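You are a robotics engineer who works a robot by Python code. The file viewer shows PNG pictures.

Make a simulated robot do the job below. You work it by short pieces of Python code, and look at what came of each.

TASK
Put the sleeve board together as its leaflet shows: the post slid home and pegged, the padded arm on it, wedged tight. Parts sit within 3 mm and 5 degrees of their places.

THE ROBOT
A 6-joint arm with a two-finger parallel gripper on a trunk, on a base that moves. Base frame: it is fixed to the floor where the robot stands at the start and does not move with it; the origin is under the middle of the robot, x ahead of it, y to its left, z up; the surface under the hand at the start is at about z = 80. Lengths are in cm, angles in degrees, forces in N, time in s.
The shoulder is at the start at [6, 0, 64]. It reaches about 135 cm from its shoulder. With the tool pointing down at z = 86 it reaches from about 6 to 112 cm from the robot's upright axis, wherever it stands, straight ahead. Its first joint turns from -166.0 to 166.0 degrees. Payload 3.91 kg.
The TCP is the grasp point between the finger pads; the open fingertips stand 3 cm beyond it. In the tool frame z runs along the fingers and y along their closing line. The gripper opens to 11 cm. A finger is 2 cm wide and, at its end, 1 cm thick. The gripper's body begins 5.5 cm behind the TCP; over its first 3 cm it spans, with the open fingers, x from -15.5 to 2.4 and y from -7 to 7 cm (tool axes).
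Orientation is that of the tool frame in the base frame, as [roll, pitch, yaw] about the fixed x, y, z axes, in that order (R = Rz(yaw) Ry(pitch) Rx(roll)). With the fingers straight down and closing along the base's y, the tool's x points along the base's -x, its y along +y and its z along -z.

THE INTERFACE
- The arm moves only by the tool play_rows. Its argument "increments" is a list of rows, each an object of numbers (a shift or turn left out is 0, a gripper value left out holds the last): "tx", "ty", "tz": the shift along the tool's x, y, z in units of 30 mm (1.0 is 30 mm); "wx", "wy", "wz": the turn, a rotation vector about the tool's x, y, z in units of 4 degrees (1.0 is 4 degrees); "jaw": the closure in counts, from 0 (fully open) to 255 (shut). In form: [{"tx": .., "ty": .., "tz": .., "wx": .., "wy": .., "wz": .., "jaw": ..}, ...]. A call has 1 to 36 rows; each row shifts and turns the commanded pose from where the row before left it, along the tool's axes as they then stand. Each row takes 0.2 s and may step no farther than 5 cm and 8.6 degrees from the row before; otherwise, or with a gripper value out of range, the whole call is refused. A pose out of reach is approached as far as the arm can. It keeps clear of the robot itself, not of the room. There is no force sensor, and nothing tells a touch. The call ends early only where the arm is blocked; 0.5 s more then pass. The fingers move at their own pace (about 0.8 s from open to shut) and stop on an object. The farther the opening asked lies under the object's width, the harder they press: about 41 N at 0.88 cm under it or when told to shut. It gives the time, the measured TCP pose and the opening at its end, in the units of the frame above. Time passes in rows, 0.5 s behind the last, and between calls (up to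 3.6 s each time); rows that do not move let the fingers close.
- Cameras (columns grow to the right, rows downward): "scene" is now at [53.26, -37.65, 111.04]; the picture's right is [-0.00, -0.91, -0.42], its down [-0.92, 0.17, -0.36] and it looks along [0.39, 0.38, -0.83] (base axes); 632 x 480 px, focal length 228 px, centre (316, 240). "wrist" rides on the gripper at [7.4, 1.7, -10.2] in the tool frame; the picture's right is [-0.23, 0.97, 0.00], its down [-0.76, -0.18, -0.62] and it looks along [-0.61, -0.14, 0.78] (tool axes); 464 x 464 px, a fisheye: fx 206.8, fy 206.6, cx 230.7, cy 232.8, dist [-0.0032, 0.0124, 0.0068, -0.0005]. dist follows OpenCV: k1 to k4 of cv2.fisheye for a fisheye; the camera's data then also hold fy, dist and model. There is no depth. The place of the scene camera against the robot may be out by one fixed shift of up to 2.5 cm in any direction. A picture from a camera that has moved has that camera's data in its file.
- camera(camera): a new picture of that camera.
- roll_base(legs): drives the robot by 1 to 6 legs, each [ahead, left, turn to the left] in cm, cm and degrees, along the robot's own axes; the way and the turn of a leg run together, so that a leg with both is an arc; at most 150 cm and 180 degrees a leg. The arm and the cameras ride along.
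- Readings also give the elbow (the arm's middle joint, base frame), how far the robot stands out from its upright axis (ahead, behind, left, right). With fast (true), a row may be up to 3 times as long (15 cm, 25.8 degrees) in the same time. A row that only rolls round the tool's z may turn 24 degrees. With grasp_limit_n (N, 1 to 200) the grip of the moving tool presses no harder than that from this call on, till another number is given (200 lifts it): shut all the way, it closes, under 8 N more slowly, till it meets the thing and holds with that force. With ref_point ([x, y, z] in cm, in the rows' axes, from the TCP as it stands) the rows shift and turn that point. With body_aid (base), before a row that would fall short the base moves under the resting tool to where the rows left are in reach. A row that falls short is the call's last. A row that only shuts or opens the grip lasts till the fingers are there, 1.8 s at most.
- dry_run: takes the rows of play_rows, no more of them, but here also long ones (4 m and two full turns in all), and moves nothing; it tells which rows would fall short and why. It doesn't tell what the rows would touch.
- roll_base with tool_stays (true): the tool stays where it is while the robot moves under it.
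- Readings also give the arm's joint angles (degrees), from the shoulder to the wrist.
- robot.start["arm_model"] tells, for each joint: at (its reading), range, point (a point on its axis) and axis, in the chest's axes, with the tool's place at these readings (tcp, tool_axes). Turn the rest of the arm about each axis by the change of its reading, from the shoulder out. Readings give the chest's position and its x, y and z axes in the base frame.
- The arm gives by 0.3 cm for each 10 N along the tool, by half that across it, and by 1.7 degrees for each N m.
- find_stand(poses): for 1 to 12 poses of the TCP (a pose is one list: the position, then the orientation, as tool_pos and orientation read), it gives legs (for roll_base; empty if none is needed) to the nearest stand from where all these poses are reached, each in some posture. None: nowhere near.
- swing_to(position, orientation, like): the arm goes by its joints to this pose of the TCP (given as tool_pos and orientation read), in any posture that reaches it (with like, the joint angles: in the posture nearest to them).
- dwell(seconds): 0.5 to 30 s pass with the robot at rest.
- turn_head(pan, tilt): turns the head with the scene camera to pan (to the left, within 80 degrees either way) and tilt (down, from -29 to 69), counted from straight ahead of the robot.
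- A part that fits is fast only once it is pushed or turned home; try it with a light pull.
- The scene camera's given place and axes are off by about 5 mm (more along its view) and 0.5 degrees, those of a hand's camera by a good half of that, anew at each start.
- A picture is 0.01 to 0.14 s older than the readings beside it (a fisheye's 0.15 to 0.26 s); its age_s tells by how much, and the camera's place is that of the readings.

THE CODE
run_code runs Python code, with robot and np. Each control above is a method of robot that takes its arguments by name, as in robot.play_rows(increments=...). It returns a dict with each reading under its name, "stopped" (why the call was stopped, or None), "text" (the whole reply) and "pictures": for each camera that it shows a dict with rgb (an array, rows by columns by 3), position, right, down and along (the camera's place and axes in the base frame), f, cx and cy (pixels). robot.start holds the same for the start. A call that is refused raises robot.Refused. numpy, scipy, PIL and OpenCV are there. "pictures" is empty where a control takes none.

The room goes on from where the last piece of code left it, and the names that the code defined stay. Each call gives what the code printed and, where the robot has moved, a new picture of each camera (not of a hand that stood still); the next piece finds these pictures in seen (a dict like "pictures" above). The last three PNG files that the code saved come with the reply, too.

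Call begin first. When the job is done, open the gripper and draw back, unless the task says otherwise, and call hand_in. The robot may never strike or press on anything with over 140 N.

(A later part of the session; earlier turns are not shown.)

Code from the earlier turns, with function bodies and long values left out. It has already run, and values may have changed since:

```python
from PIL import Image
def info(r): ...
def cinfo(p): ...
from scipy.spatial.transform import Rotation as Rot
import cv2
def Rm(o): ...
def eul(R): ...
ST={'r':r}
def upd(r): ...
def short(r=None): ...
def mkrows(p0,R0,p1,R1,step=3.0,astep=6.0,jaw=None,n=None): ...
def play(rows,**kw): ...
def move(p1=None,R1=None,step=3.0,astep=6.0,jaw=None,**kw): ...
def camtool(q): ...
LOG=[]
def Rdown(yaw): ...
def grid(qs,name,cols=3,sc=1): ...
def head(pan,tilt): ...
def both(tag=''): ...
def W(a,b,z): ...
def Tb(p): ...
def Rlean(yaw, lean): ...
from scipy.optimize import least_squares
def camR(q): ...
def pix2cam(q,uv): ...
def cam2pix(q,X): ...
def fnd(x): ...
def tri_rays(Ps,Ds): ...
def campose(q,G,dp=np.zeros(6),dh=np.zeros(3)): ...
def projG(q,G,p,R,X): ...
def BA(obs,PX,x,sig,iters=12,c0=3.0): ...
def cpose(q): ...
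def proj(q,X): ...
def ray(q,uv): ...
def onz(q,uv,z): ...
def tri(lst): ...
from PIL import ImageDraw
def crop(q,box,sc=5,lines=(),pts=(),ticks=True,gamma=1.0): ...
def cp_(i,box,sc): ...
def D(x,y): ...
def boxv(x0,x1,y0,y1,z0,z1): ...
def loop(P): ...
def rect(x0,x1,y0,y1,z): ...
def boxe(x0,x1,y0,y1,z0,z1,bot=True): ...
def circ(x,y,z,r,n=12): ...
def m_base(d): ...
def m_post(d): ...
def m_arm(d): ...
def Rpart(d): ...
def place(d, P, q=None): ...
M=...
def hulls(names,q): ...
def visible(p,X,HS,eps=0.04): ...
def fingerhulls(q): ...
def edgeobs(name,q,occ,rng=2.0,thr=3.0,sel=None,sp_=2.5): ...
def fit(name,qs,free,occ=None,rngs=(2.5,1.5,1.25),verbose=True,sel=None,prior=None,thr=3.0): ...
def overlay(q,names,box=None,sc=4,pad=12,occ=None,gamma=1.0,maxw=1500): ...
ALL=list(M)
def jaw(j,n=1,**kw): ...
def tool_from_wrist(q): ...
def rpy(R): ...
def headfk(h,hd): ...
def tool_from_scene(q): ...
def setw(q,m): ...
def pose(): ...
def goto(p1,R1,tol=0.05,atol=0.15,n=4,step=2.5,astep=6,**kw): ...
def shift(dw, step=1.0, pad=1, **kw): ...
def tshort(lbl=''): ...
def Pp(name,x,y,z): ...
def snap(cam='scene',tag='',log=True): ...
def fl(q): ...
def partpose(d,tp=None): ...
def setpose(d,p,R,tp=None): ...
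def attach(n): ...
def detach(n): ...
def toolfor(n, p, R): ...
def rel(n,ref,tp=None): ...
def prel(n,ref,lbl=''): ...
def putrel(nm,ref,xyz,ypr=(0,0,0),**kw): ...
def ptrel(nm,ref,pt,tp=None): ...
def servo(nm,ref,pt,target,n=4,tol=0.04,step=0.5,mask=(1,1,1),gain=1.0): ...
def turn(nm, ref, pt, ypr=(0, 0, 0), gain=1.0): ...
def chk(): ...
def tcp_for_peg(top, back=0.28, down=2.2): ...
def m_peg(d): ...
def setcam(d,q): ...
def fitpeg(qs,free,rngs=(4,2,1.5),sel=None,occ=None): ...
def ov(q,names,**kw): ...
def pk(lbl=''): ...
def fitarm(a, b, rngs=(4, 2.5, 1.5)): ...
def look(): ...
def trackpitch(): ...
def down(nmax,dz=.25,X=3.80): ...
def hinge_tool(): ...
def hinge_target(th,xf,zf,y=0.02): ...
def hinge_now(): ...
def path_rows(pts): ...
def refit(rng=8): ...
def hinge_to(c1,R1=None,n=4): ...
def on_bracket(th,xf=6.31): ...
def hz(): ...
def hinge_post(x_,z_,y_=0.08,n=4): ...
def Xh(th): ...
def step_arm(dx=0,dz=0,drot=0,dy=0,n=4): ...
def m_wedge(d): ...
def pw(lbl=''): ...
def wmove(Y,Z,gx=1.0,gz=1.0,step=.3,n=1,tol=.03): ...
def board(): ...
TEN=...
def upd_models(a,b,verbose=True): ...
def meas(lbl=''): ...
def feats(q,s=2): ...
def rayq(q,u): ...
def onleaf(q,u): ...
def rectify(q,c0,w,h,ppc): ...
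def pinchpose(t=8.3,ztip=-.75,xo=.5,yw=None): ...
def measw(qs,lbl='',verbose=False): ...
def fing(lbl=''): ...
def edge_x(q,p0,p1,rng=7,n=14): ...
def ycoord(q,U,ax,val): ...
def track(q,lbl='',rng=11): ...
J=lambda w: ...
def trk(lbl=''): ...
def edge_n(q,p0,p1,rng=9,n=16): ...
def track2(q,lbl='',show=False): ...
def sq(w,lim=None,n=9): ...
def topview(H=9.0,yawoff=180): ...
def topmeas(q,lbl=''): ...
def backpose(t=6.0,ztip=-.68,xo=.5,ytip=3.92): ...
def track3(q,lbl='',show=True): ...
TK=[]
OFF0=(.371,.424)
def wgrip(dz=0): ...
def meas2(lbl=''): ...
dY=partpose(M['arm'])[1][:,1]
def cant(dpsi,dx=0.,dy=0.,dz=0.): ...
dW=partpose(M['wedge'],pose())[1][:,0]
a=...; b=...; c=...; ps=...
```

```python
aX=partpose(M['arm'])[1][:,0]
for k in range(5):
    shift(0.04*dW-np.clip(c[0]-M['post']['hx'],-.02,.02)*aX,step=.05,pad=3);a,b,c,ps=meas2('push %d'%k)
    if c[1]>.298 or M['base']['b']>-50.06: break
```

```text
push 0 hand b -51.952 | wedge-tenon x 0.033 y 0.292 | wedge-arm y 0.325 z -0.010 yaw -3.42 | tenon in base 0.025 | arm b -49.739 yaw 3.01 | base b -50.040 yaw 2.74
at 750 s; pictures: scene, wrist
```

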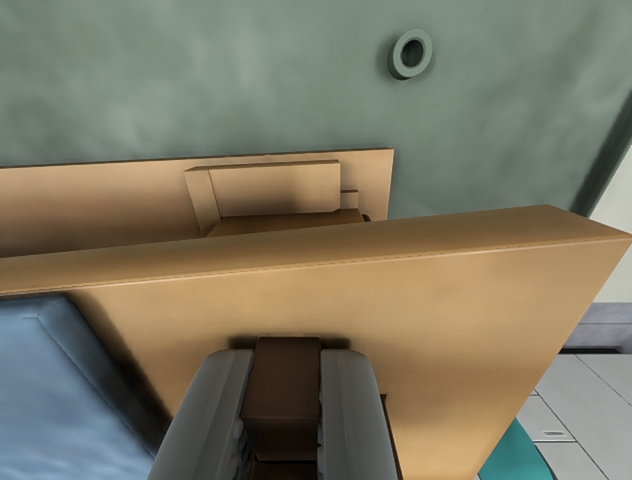

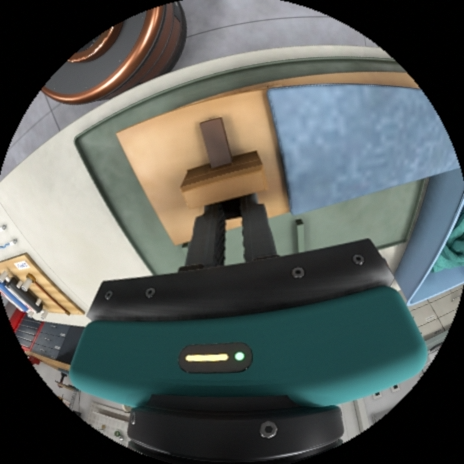

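```python
def flow(qa_,qb_,box):
    g=lambda q:cv2.GaussianBlur(cv2.cvtColor(np.asarray(q['rgb']).astype(np.uint8),cv2.COLOR_RGB2GRAY).astype(np.float32),(0,0),.8)
    A,B=g(qa_),g(qb_);x0,y0,x1,y1=box;Wm=np.array([[1,0,x0],[0,1,y0]],np.float32)
    _,Wm=cv2.findTransformECC(A[y0:y1,x0:x1].copy(),B,Wm,cv2.MOTION_TRANSLATION,(3,100,1e-6),None,1)
    return np.array([Wm[0,2]-x0,Wm[1,2]-y0])
def cmpseq(n):
    S=[q for q in LOG if q['cam']=='scene'][-n:];Wq=[q for q in LOG if q['cam']=='wrist'][-n:]
    for s,w in zip(S,Wq):
        print('ring',np.round(flow(S[0],s,(385,20,440,90)),2),'base',np.round(flow(S[0],s,(300,135,410,185)),2),'armcorner',np.round(flow(S[0],s,(480,195,600,260)),2),'wedge',np.round(flow(S[0],s,(250,325,325,420)),2),'| wrist tenon',np.round(flow(Wq[0],w,(236,140,270,185)),2),np.round(flow(Wq[0],w,(172,155,205,195)),2),'tip',np.round(flow(Wq[0],w,(192,108,230,135)),2))
cmpseq(8)
```

```text
ring [0. 0.] base [0. 0.] armcorner [0. 0.] wedge [0. 0.] | wrist tenon [0. 0.] [0. 0.] tip [0. 0.]
ring [-0.2   0.01] base [-0.15 -0.02] armcorner [-0.32  0.28] wedge [ 0.01 -0.08] | wrist tenon [ 0.05 -0.03] [ 0.01 -0.09] tip [ 0.   -0.03]
ring [-0.32  0.14] base [-0.26  0.05] armcorner [-0.68  0.47] wedge [-0.   -0.11] | wrist tenon [ 0.05 -0.06] [ 0.01 -0.15] tip [ 0.04 -0.02]
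ring [-0.34 -0.04] base [-0.33 -0.27] armcorner [-0.61 -0.92] wedge [ 0.11 -0.24] | wrist tenon [0.05 0.43] [0.04 0.15] tip [ 0.04 -0.02]
ring [-0.03 -0.62] base [-0.12 -0.62] armcorner [ 0.06 -1.75] wedge [ 0.15 -0.03] | wrist tenon [-0.05  0.93] [0.03 0.51] tip [ 0.   -0.04]
ring [ 0.23 -1.03] base [ 0.11 -0.89] armcorner [ 0.71 -2.35] wedge [ 0.12 -0.01] | wrist tenon [-0.19  1.11] [-0.11  0.79] tip [-0.01 -0.02]
ring [ 0.5  -1.53] base [ 0.3 -1.3] armcorner [ 1.63 -4.  ] wedge [ 0.13 -0.01] | wrist tenon [-0.32  1.6 ] [-0.17  1.22] tip [-0.02 -0.01]
ring [ 0.47 -2.97] base [ 0.46 -1.5 ] armcorner [ 2.28 -4.43] wedge [ 0.11 -0.02] | wrist tenon [-0.23  1.78] [-0.04  1.49] tip [ 0.01 -0.  ]
at 750 s; pictures: none, as the robot has not moved
```

```python
a,b,c,ps=meas2('held');detach('wedge')
jaw(215,4,grasp_limit_n=200);jaw(200,2)
shift([0,0,1.5],step=.5);shift([0,0,5],step=1.5,pad=2)
a1,b1=both();fit('arm',[a1,b1],['a','b','yaw'],ALL);fit('wedge',[a1,b1],['a','b','yaw'],ALL);fit('post',[a1,b1],['a','b','yaw'],ALL,sel=TEN);prel('wedge','post')
shift([0,0,4],step=2);head(0,0)
goto(W(40,-49.7,111),Rdown(45+M['arm']['yaw']-180),n=1,step=3)
a2,b2=topview();fit('arm',[a2],['a','b','yaw'],ALL)
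def topmeas2(q,lbl=''):
    pa,Ra=partpose(M['arm']);cp,cR=cpose(q);cp=Ra.T@(cp-pa);cR=Ra.T@cR
    P=lambda X:(lambda v:np.array([q['cx']+q['f']*v[0]/v[2],q['cy']+q['f']*v[1]/v[2]]))(cR.T@(np.array(X,float)-cp))
    def E(A,B,rng=7):
        U=edge_n(q,P(A),P(B),rng);D=np.c_[(U[:,0]-q['cx'])/q['f'],(U[:,1]-q['cy'])/q['f'],np.ones(len(U))]@cR.T
        z=np.linspace(A[2],B[2],len(U));return cp+D*((z-cp[2])/D[:,2])[:,None]
    md=lambda X:np.median(X,0);k=np.tan(np.radians(3.3))
    e1=md(E((-.55,-3.15,1.55),(.25,-3.15,1.55),10));e2=md(E((-.15,3.8,.76),(.65,3.8,.76),10))
    s1=np.mean([md(E((s*.69-2.9*k,-2.9,1.52),(s*.69-1.4*k,-1.4,1.35))) for s in(-1,1)],0);s2=np.mean([md(E((s*.69+2*k,2,.97),(s*.69+3.4*k,3.4,.8))) for s in(-1,1)],0)
    ax=(s2-s1)[:2];ax/=np.linalg.norm(ax);sc=((e1[:2]-s1[:2])@ax+(e2[:2]-s1[:2])@ax)/2-.033;cen=s1[:2]+sc*ax
    t1=md(E((-.3,-.78,2.86),(.4,-.78,2.86)));t2=md(E((-.3,.82,2.86),(.4,.82,2.86)));ty=(t1[1]+t2[1])/2
    tx=(md(E((-2.47,-.4,2.86),(-2.47,.4,2.86),4))[0]+md(E((2.53,-.4,2.86),(2.53,.4,2.86),4))[0])/2
    tr=np.mean([md(E((-2.3,s*.8,2.86),(-1.2,s*.8,2.86),3)) for s in(-1,1)],0);tf=np.mean([md(E((1.2,s*.8,2.86),(2.3,s*.8,2.86),3)) for s in(-1,1)],0)
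    hw=lambda x:5.469-.0645*(x+6.46)
    L=E((-5.5,-hw(-5.5),0),(3,-hw(3),0),5);R=E((-5.5,hw(-5.5),0),(3,hw(3),0),5);ya=np.median(L[:,1]+R[:,1])/2
    print(lbl,'cam',np.round(cp,2),'L %.3f | wedge - tenon: x %.3f y %.3f | wedge - arm y %.3f | wedge yaw in arm %.2f, tenon yaw in arm %.2f'%((e2-e1)[:2]@ax,cen[0]-tx,cen[1]-ty,cen[1]-ya,-np.degrees(np.arctan2(ax[0],ax[1])),np.degrees(np.arctan2((tf-tr)[1],(tf-tr)[0]))))
topmeas2(a2)
Image.fromarray(crop(a2,(170,120,470,360),sc=5)).save('o1.png')
```

```text
held hand b -51.952 | wedge-tenon x 0.033 y 0.292 | wedge-arm y 0.323 z -0.010 yaw -3.45 | tenon in base 0.024 | arm b -49.737 yaw 3.04 | base b -50.039 yaw 2.74
arm n 186 med 0.256 a=38.73(0.01) b=-49.73(0.01) yaw=2.58(0.05)
wedge n 131 med 0.249 a=38.75(0.01) b=-49.42(0.01) yaw=89.67(0.17)
post n 158 med 0.253 a=34.79(0.01) b=-49.89(0.03) yaw=3.08(0.34)
 wedge in post [ 3.81  0.26 13.68] [-0.39  0.37 86.58] w 2.41 
arm n 45 med 0.171 a=38.77(0.01) b=-49.72(0.01) yaw=2.83(0.09)
 cam [0.04 0.05 8.96] L 6.938 | wedge - tenon: x -0.032 y 0.256 | wedge - arm y 0.288 | wedge yaw in arm -3.03, tenon yaw in arm -0.07
at 764 s; pictures: scene, wrist, o1.png
```

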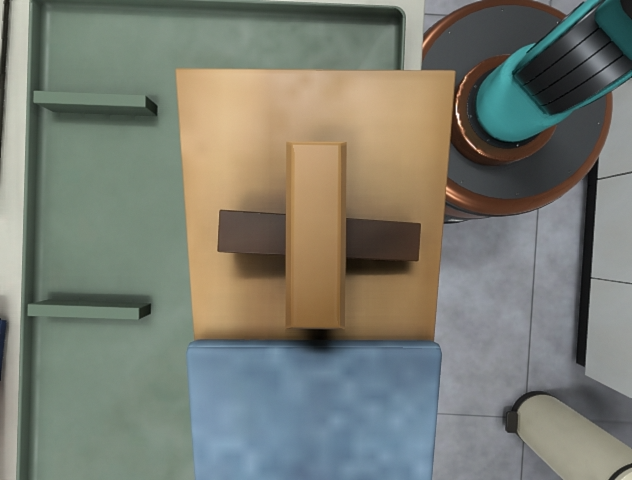

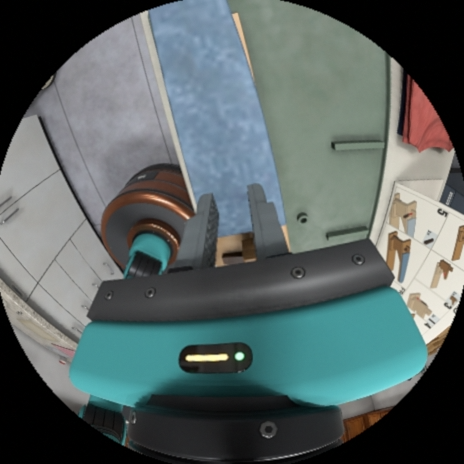

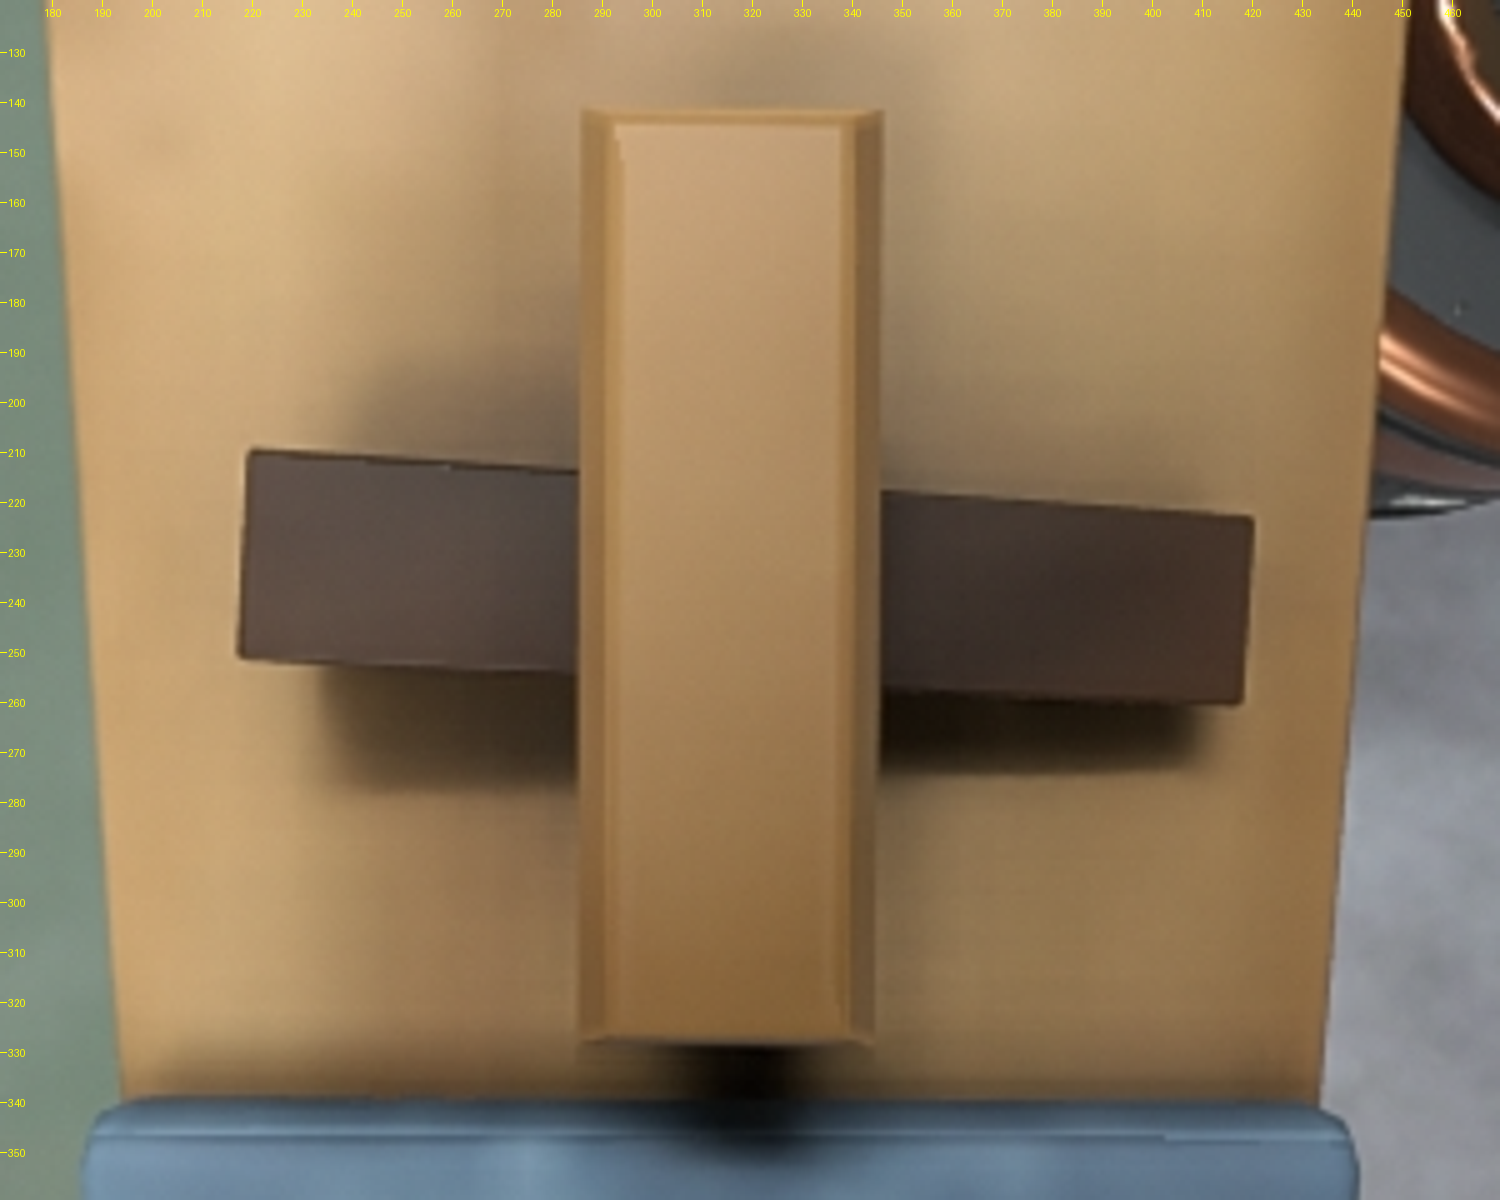

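```python
shift([0,0,6],step=2)
goto(W(38.8,-49.7,111),Rdown(-42),n=1,step=3)
goto(W(30,-50.2,111),Rdown(45+M['arm']['yaw']),n=1,step=3)
a3,b3=topview(yawoff=0);d0=dict(M['arm']);fit('arm',[a3],['a','b','yaw'],ALL);topmeas2(a3,'rot180')
a4,b4=topview(H=12,yawoff=0);fit('arm',[a4],['a','b','yaw'],ALL);topmeas2(a4,'rot180 H12')
Image.fromarray(crop(a3,(170,120,470,360),sc=4)).save('o1.png')
```

```text
arm n 49 med 0.154 a=38.73(0.00) b=-49.72(0.01) yaw=2.83(0.07)
rot180 cam [0.03 0.04 9.01] L 6.926 | wedge - tenon: x 0.020 y 0.262 | wedge - arm y 0.282 | wedge yaw in arm -2.73, tenon yaw in arm -0.13
arm n 59 med 0.126 a=38.74(0.00) b=-49.79(0.01) yaw=2.73(0.08)
rot180 H12 cam [-0.01  0.17 12.02] L 6.926 | wedge - tenon: x 0.046 y 0.274 | wedge - arm y 0.294 | wedge yaw in arm -2.83, tenon yaw in arm 1.10
at 780 s; pictures: scene, wrist, o1.png
```

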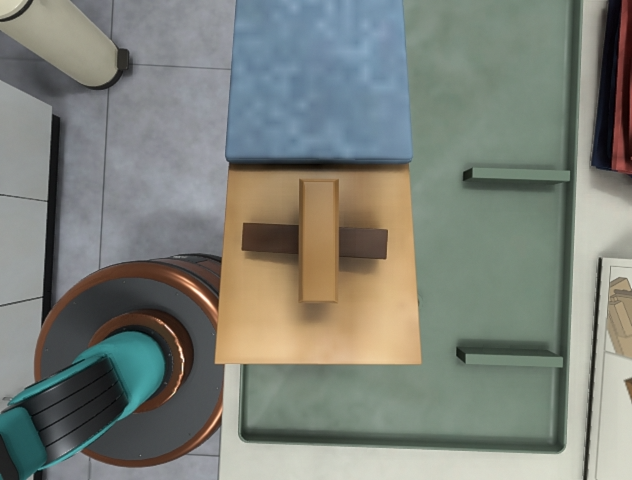

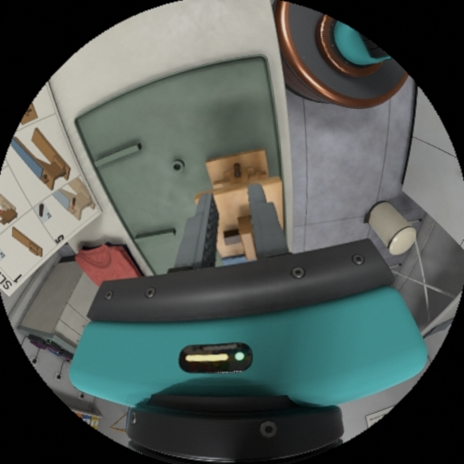

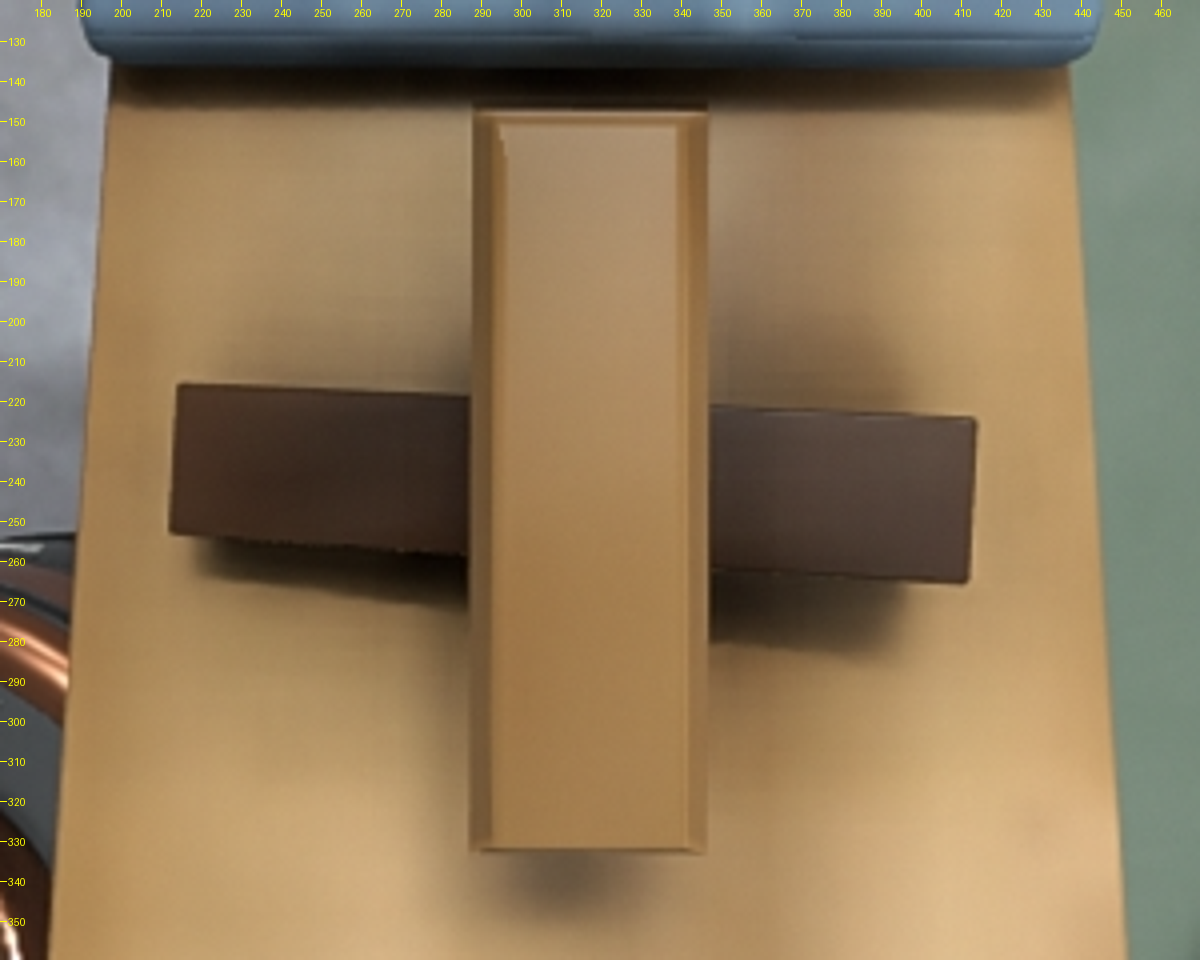

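```python
M['arm'].update(a=38.75,b=-49.73,yaw=2.8);M['post'].update(a=34.82,b=-49.89,yaw=2.8);M['wedge'].update(a=38.75,b=-49.45,yaw=90.0)
PA,RA=partpose(M['arm'])
def armpose(t=7.6,ztip=-.5,xo=-1.95,bias=-.03):
    t_=np.radians(t);P1=np.array([-(5.469-.0645*(6.46+xo-1)),ztip]);P2=np.array([.825,2.86])
    u=np.array([np.cos(t_),np.sin(t_)]);d=np.array([np.sin(t_),-np.cos(t_)])
    c=((P1+P2)@u/2+bias)*u+(P1@d-3)*d
    X=np.array([1.,0,0]);Z=np.r_[0,d];Rt=np.c_[X,np.cross(Z,X),Z]
    return PA+RA@np.r_[xo,c],RA@Rt,(P2-P1)@u
pq,Rq,wq=armpose();print(np.round(Tb(pq),2),wq)
goto(W(32,-50.2,111),Rdown(45+2.8),n=1,step=3)
jaw(J(8.2),4);head(0,25)
goto(W(35,-51,111),Rdown(-42),n=1,step=3)
goto(W(36.5,-52,111),Rdown(-132),n=1,step=3)
goto(pq-7*Rq[:,2],Rq,n=2,step=2,tol=.1)
goto(pq-3*Rq[:,2],Rq,n=2,step=1.5)
a,b=both();fing()
Image.fromarray(ov(a,['wedge','post','arm'],box=(0,100,632,480),sc=2.2)).save('o1.png')
Image.fromarray(ov(b,['wedge','post','arm'],box=(110,100,370,290),sc=5)).save('o2.png')
```

```text
[ 36.94 -52.29  98.65] 6.458685839371888
 tips in arm frame [array([-1.96, -6.52,  2.26]), array([-1.98,  1.6 ,  3.33])]
at 796 s; pictures: scene, wrist, o1.png, o2.png
```

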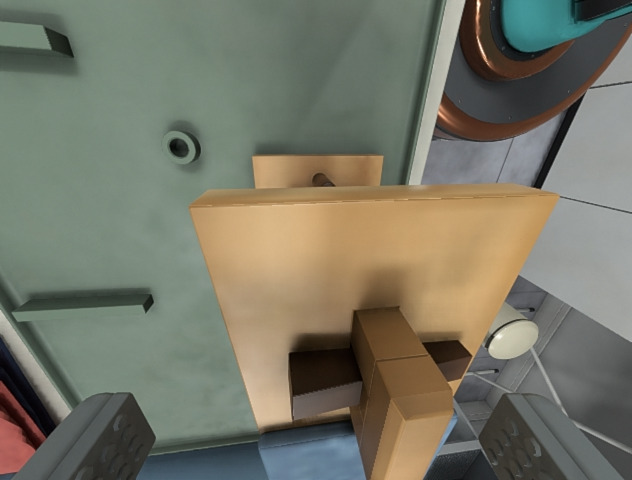

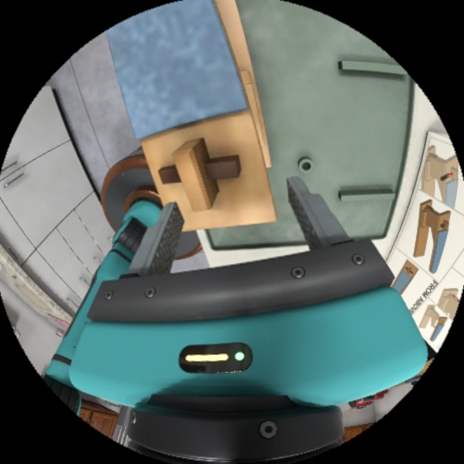

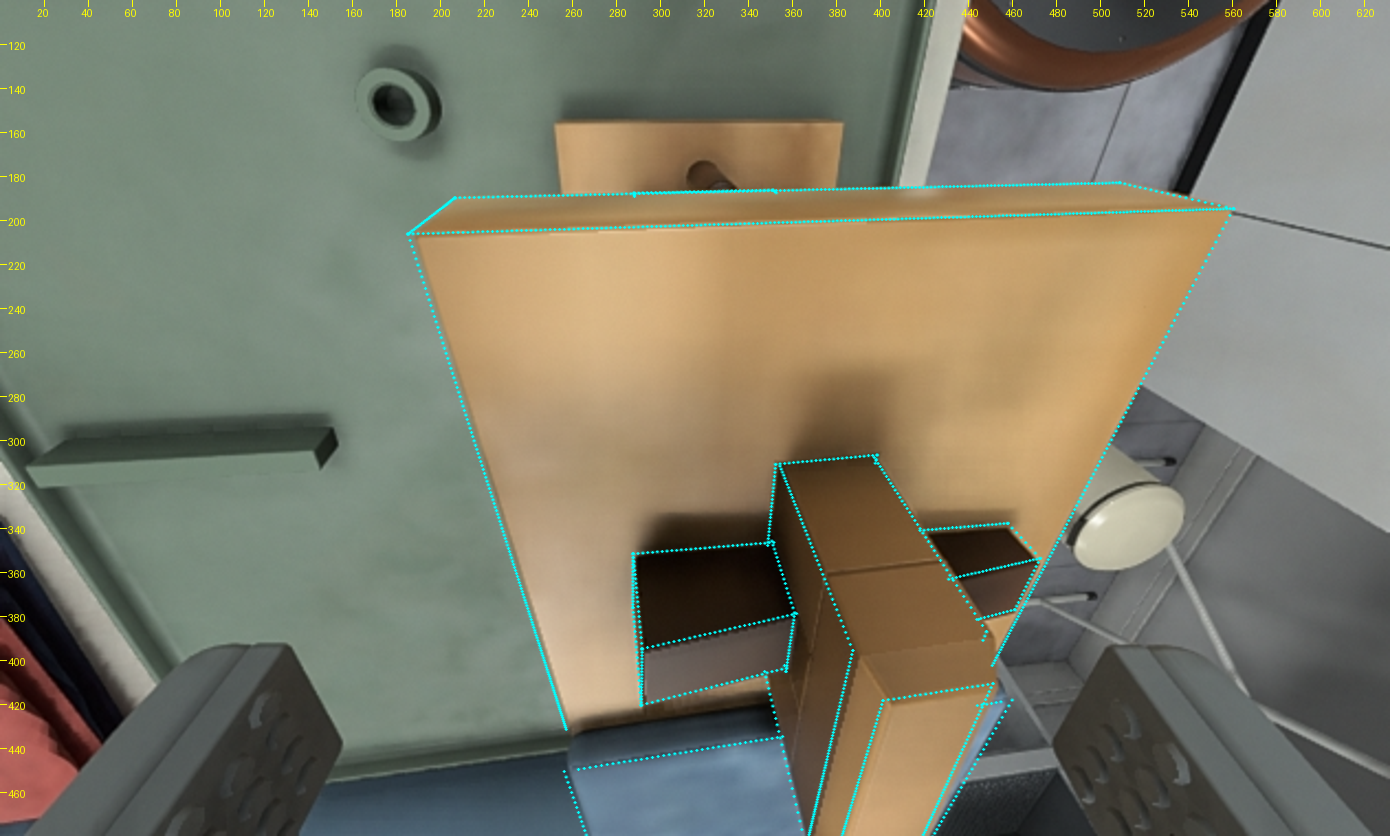

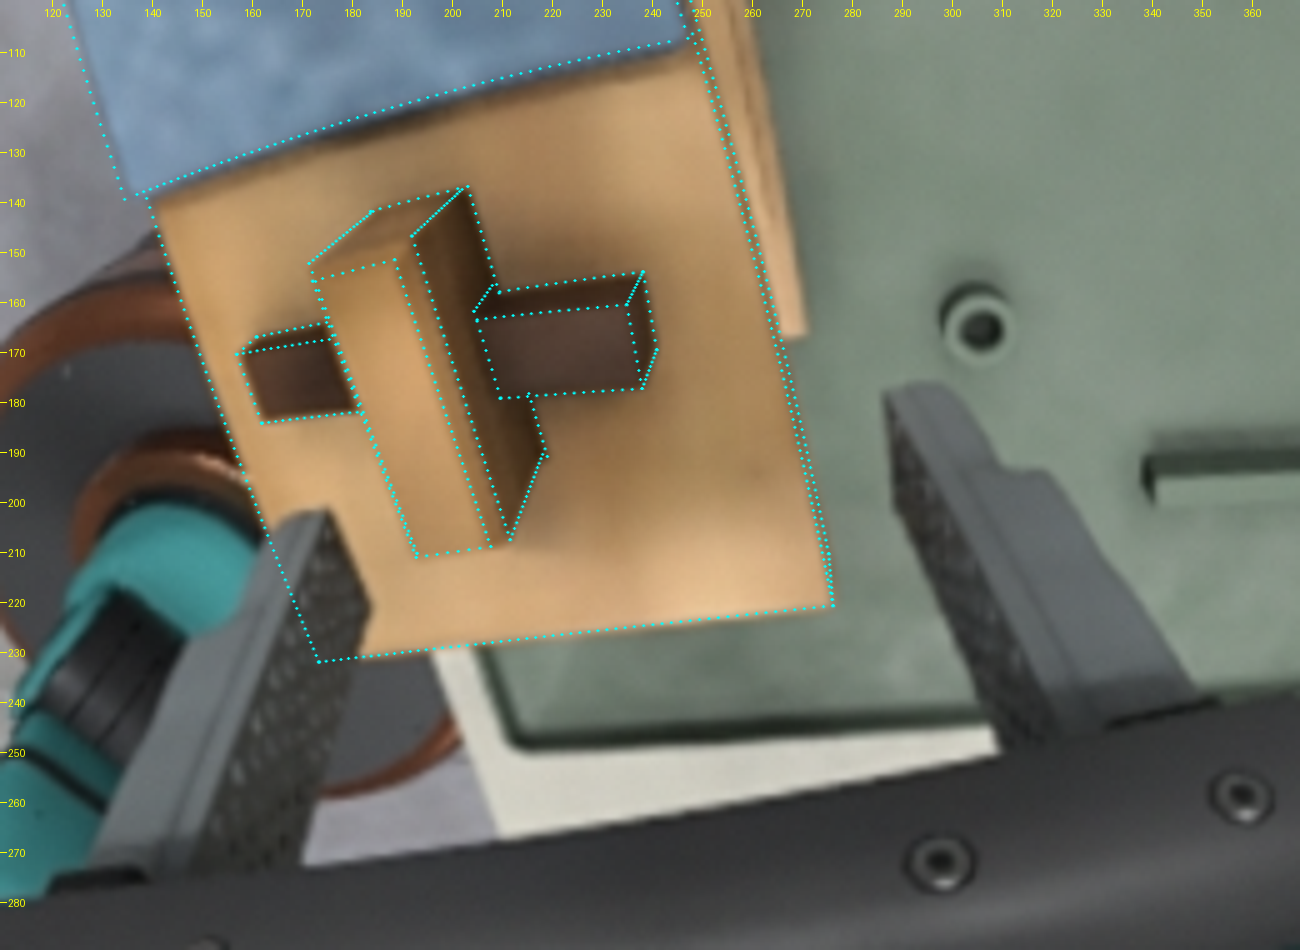

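```python
goto(pq,Rq,n=3,step=.8)
jaw(J(6.95),5);a,b=both();fing()
Image.fromarray(ov(a,['wedge','post','arm'],box=(0,100,632,480),sc=2.2)).save('o1.png')
Image.fromarray(ov(b,['wedge','post','arm'],box=(130,120,330,270),sc=6,gamma=.8)).save('o2.png')
```

```text
tips in arm frame [array([-1.99, -5.48, -0.55]), array([-1.95,  1.41,  0.37])]
at 800 s; pictures: scene, wrist, o1.png, o2.png
```

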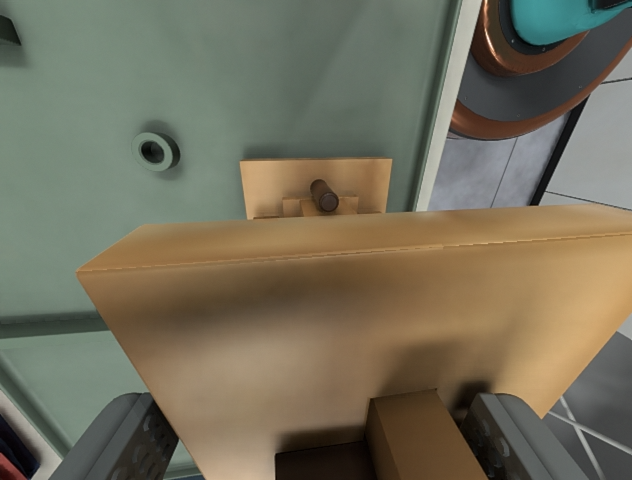

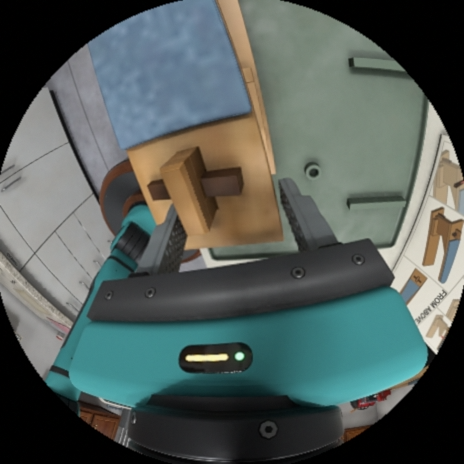

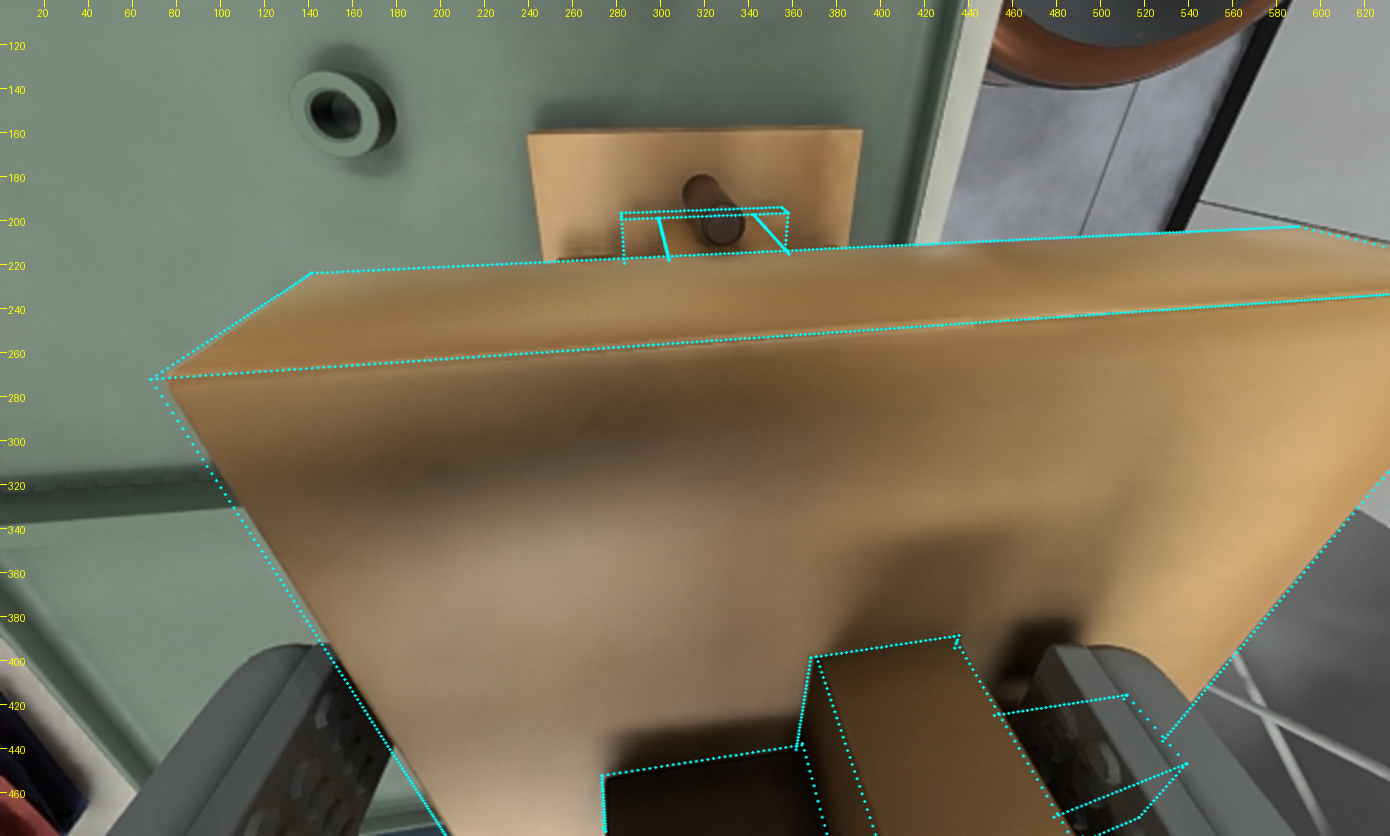

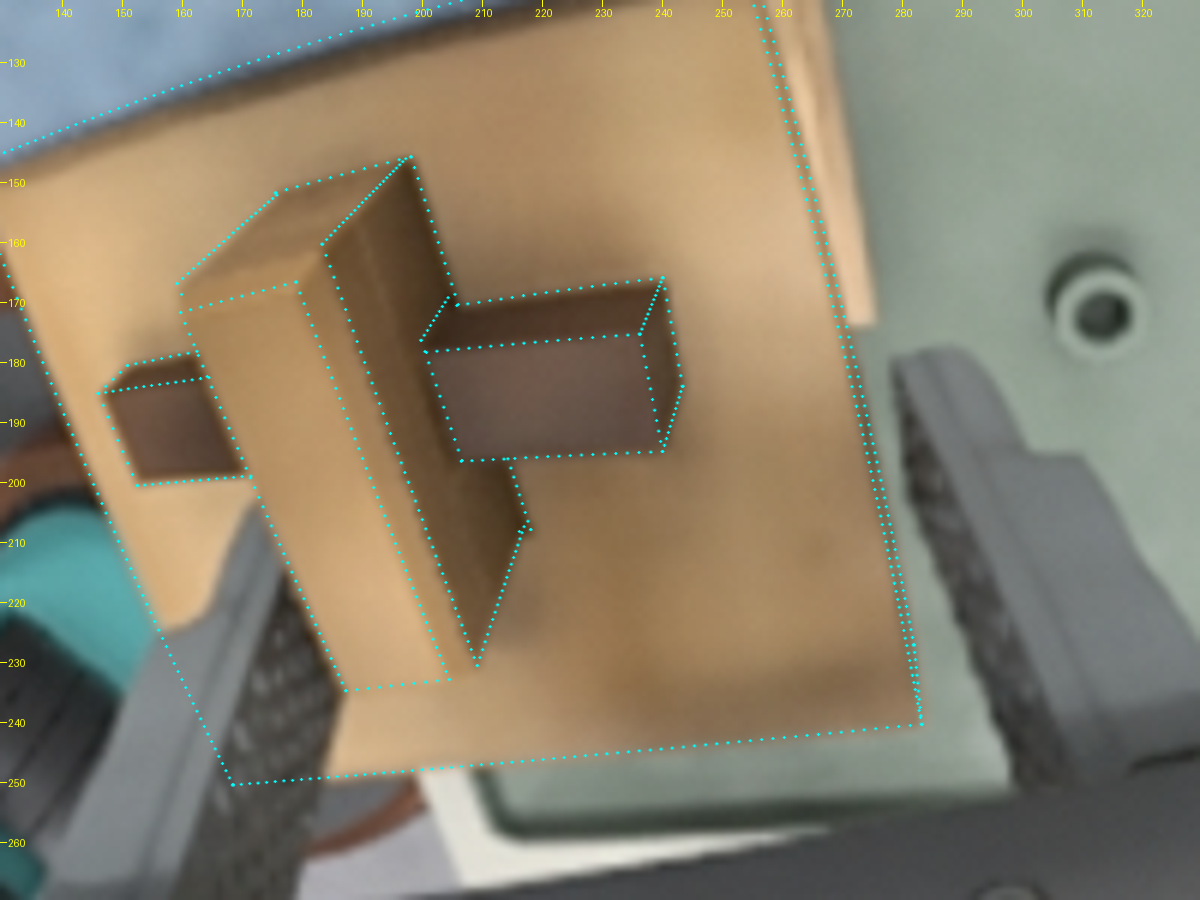

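```python
def track4(q,lbl='',show=True):
    cp,cR=cpose(q);cp=RA.T@(cp-PA);cR=RA.T@cR
    P=lambda X,dc=0:(lambda v:np.array([q['cx']+q['f']*v[0]/v[2],q['cy']+q['f']*v[1]/v[2]]))(cR.T@(np.array(X,float)-cp-dc))
    def bp(U,ax,val,dc):
        D=np.c_[(U[:,0]-q['cx'])/q['f'],(U[:,1]-q['cy'])/q['f'],np.ones(len(U))]@cR.T;c=cp+dc
        return c+D*((val-c[ax])/D[:,ax])[:,None]
    hw=lambda x:5.469-.0645*(x+6.46)
    UL=edge_n(q,P((-4.9,-hw(-4.9)+.06,0)),P((-3.7,-hw(-3.7)+.06,0)),11);UR=edge_n(q,P((-3.2,hw(-3.2),0)),P((-1.2,hw(-1.2),0)),11);UB=edge_n(q,P((-6.46,-5,-1.8)),P((-6.46,-3.8,-1.8)))
    def f(dc):
        L=bp(UL,2,0,dc);R=bp(UR,2,0,dc);B=bp(UB,2,-1.8,dc)
        return [np.median(L[:,1]+hw(L[:,0])),np.median(R[:,1]-hw(R[:,0])),np.median(B[:,0]+6.46)]
    dc=least_squares(f,np.zeros(3)).x
    U1=edge_n(q,P((-.86,-3.2,.1),dc),P((-.86,-3.17,.55),dc),9);U4=edge_n(q,P((-2.48,.82,.15),dc),P((-2.48,.82,.55),dc),6)
    y1=np.median(bp(U1,0,-.86,dc)[:,1]);y4=np.median(bp(U4,0,-2.48,dc)[:,1])
    if not TK: TK.append((y1,y4))
    d1,d4=y1-TK[0][0],y4-TK[0][1]
    print(lbl,'w',q['w'],'dc',np.round(dc,2),'| wedge %.3f tenon %.3f | arm shift %.3f wedge-tenon %.3f wedge-arm %.3f'%(y1,y4,-d4,OFF0[0]+d1-d4*.88,OFF0[1]+d1))
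    if show:
        im=Image.fromarray(np.asarray(q['rgb']).astype(np.uint8)).resize((632*2,480*2),Image.BICUBIC);d=ImageDraw.Draw(im)
        for U in(UL,UR,UB,U1,U4):
            for u in U: x,y=(u+.5)*2-.5;d.ellipse([x-1,y-1,x+1,y+1],fill=(0,255,255))
        im.save('t.png')
    return OFF0[0]+d1-d4*.88,-d4
TK=[];OFF0=(.262,.287);track4(a,'ref');track4(snap(),'ref2')
jaw(J(6.3),8,grasp_limit_n=1.5)
for k in range(4):
    d,s=track4(snap(),'t%d'%k)
    if d>.270 or s>.045: break
    upd(robot.dwell(seconds=1))
jaw(J(7.4),4,grasp_limit_n=200);a,b=both();track4(a,'open')
```

```text
ref w 6.95 dc [-0.01 -0.03  0.03] | wedge -3.173 tenon 0.821 | arm shift -0.000 wedge-tenon 0.262 wedge-arm 0.287
ref2 w 6.95 dc [-0.01 -0.03  0.03] | wedge -3.173 tenon 0.821 | arm shift 0.000 wedge-tenon 0.263 wedge-arm 0.288
t0 w 6.53 dc [-0.02 -0.03  0.03] | wedge -3.181 tenon 0.816 | arm shift 0.005 wedge-tenon 0.259 wedge-arm 0.279
t1 w 6.53 dc [-0.02 -0.03  0.03] | wedge -3.182 tenon 0.814 | arm shift 0.007 wedge-tenon 0.259 wedge-arm 0.278
t2 w 6.52 dc [-0.03 -0.03  0.03] | wedge -3.184 tenon 0.813 | arm shift 0.009 wedge-tenon 0.258 wedge-arm 0.276
t3 w 6.52 dc [-0.03 -0.03  0.03] | wedge -3.188 tenon 0.810 | arm shift 0.011 wedge-tenon 0.257 wedge-arm 0.273
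open w 7.38 dc [-0.03 -0.03  0.03] | wedge -3.191 tenon 0.804 | arm shift 0.017 wedge-tenon 0.259 wedge-arm 0.269
at 808 s; pictures: scene, wrist, t.png
```

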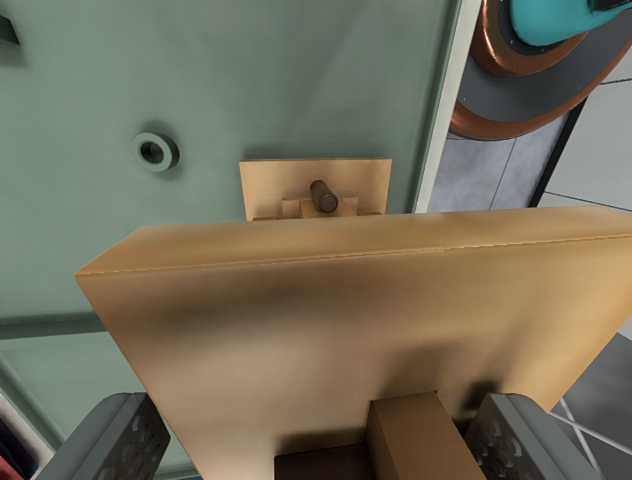

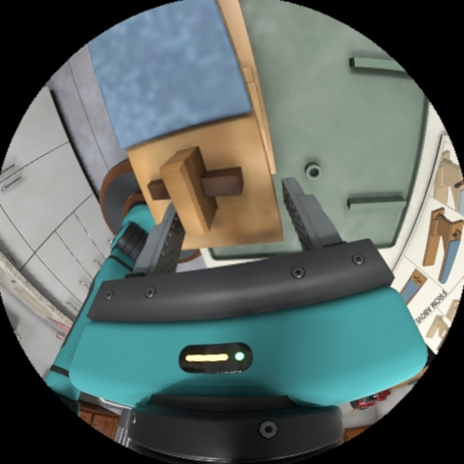

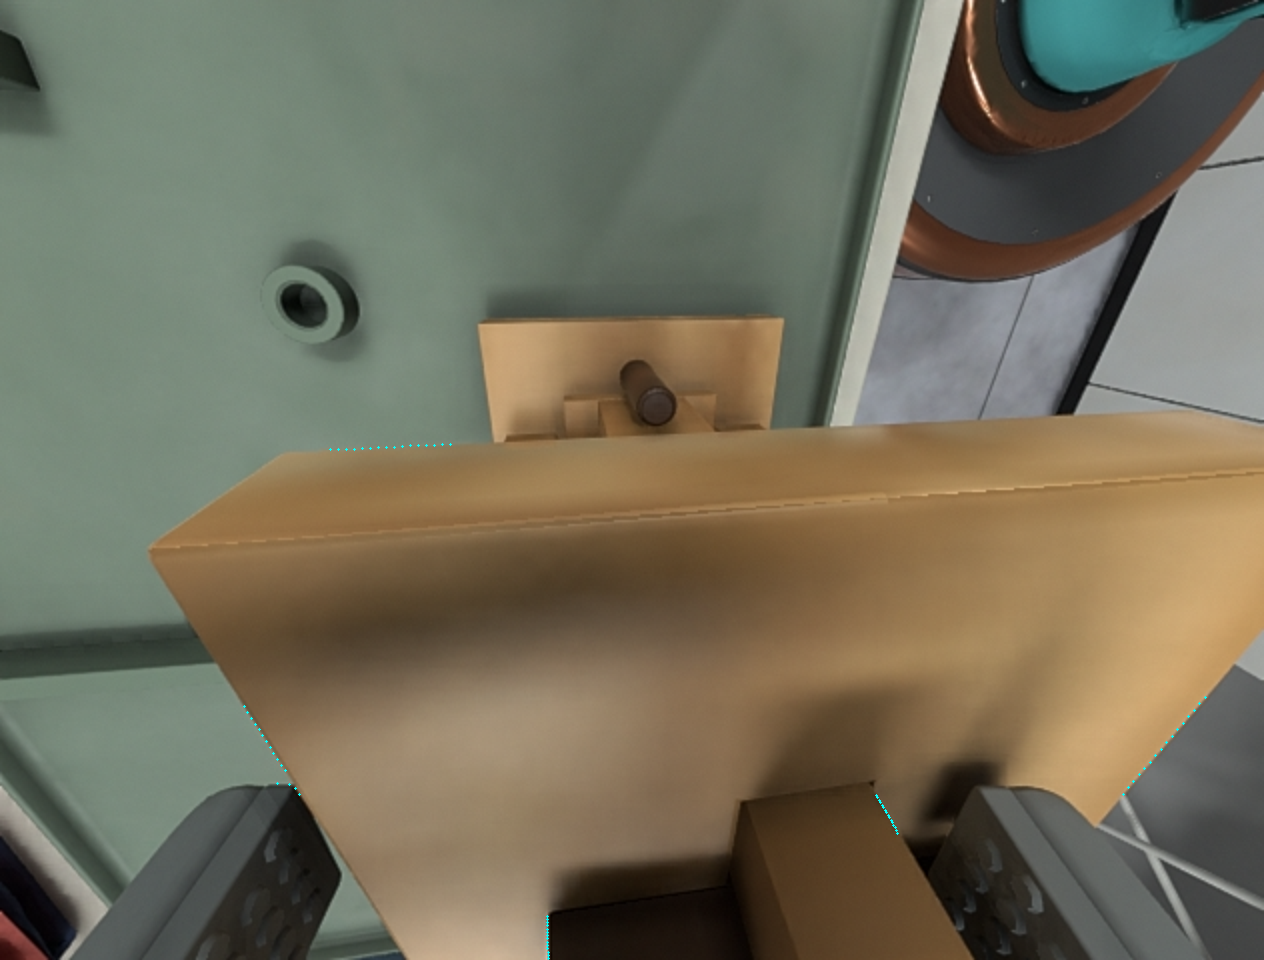

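```python
jaw(J(8.3),3)
P,R=pose();goto(P-3.6*R[:,2],R,n=1,step=.8)
shift([0,0,4],step=1.5);jaw(0,3);head(0,0)
a2,b2=topview();fit('arm',[a2],['a','b','yaw'],ALL);topmeas2(a2,'final top')
shift([0,0,8],step=2.5)
# side view from the far side of the tray
goto(W(42,-56,113),Rdown(-132),n=1,step=3)
goto(W(42,-62,113),Rdown(-42),n=1,step=3)
head(0,28)
goto(W(42,-65,107),Rdown(-42),n=1,step=3)
s1,w1=both();print(np.round(Tb(cpose(s1)[0]),1))
```

```text
arm n 44 med 0.224 a=38.80(0.01) b=-49.73(0.01) yaw=2.77(0.10)
final top cam [-0.07  0.03  8.96] L 6.934 | wedge - tenon: x -0.038 y 0.254 | wedge - arm y 0.274 | wedge yaw in arm -2.97, tenon yaw in arm -0.08
[ 41.7 -70.  107.5]
at 828 s; pictures: scene, wrist
```

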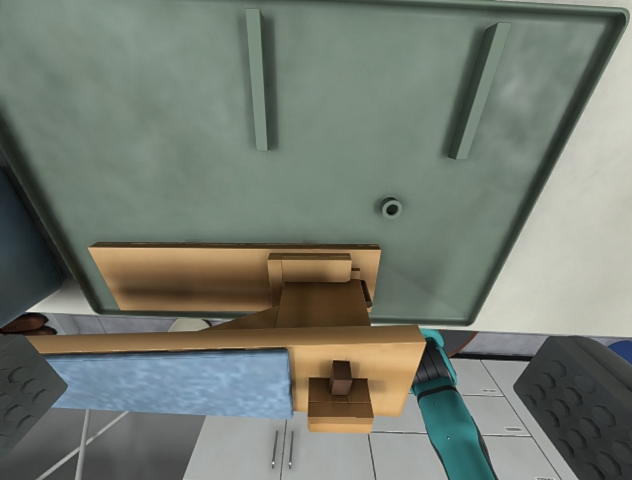

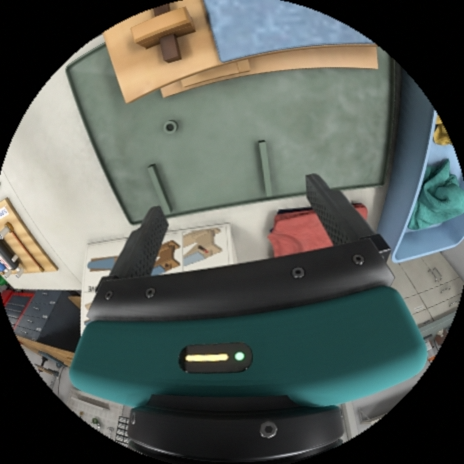

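```python
goto(W(42,-68,95),Rdown(-42),n=2,step=2.5,tol=.2)
s2,w2=both();Q=[s1,w1,s2,w2]
fit('base',Q,['a','b','yaw'],ALL,rngs=(3,2,1.25))
fit('post',Q,['a','b','z','pitch'],ALL,rngs=(3,2,1.25))
fit('arm',Q,['a','b','z','pitch','yaw'],ALL,rngs=(3,2,1.25))
prel('post','base');prel('arm','post');prel('arm','base')
print('post front vs stop: gap',round(M['base']['r1']-ptrel('post','base',(M['post']['L'],0,1.7))[0][0],2))
Image.fromarray(ov(s2,['base','post','arm'],occ=ALL,box=(150,250,480,480),sc=4.4)).save('o1.png')
Image.fromarray(crop(s2,(230,260,430,420),sc=7,gamma=.7)).save('o2.png')
```

```text
base n 340 med 0.188 a=32.27(0.01) b=-50.07(0.01) yaw=2.78(0.05)
post n 251 med 0.17 a=34.78(0.02) b=-49.89(0.01) z=82.15(0.01) pitch=0.80(0.06)
arm n 163 med 0.211 a=38.74(0.01) b=-49.73(0.01) z=95.70(0.01) pitch=0.59(0.07) yaw=2.85(0.08)
 post in base [2.52 0.06 0.18] [0.05 0.8  0.02] w 11.0 
 arm in post [ 3.77 -0.02 13.61] [-0.02 -0.21  0.05] w 11.0 
 arm in base [ 6.48  0.03 13.73] [0.03 0.59 0.08] w 11.0 
post front vs stop: gap 0.19
at 830 s; pictures: scene, wrist, o1.png, o2.png
```

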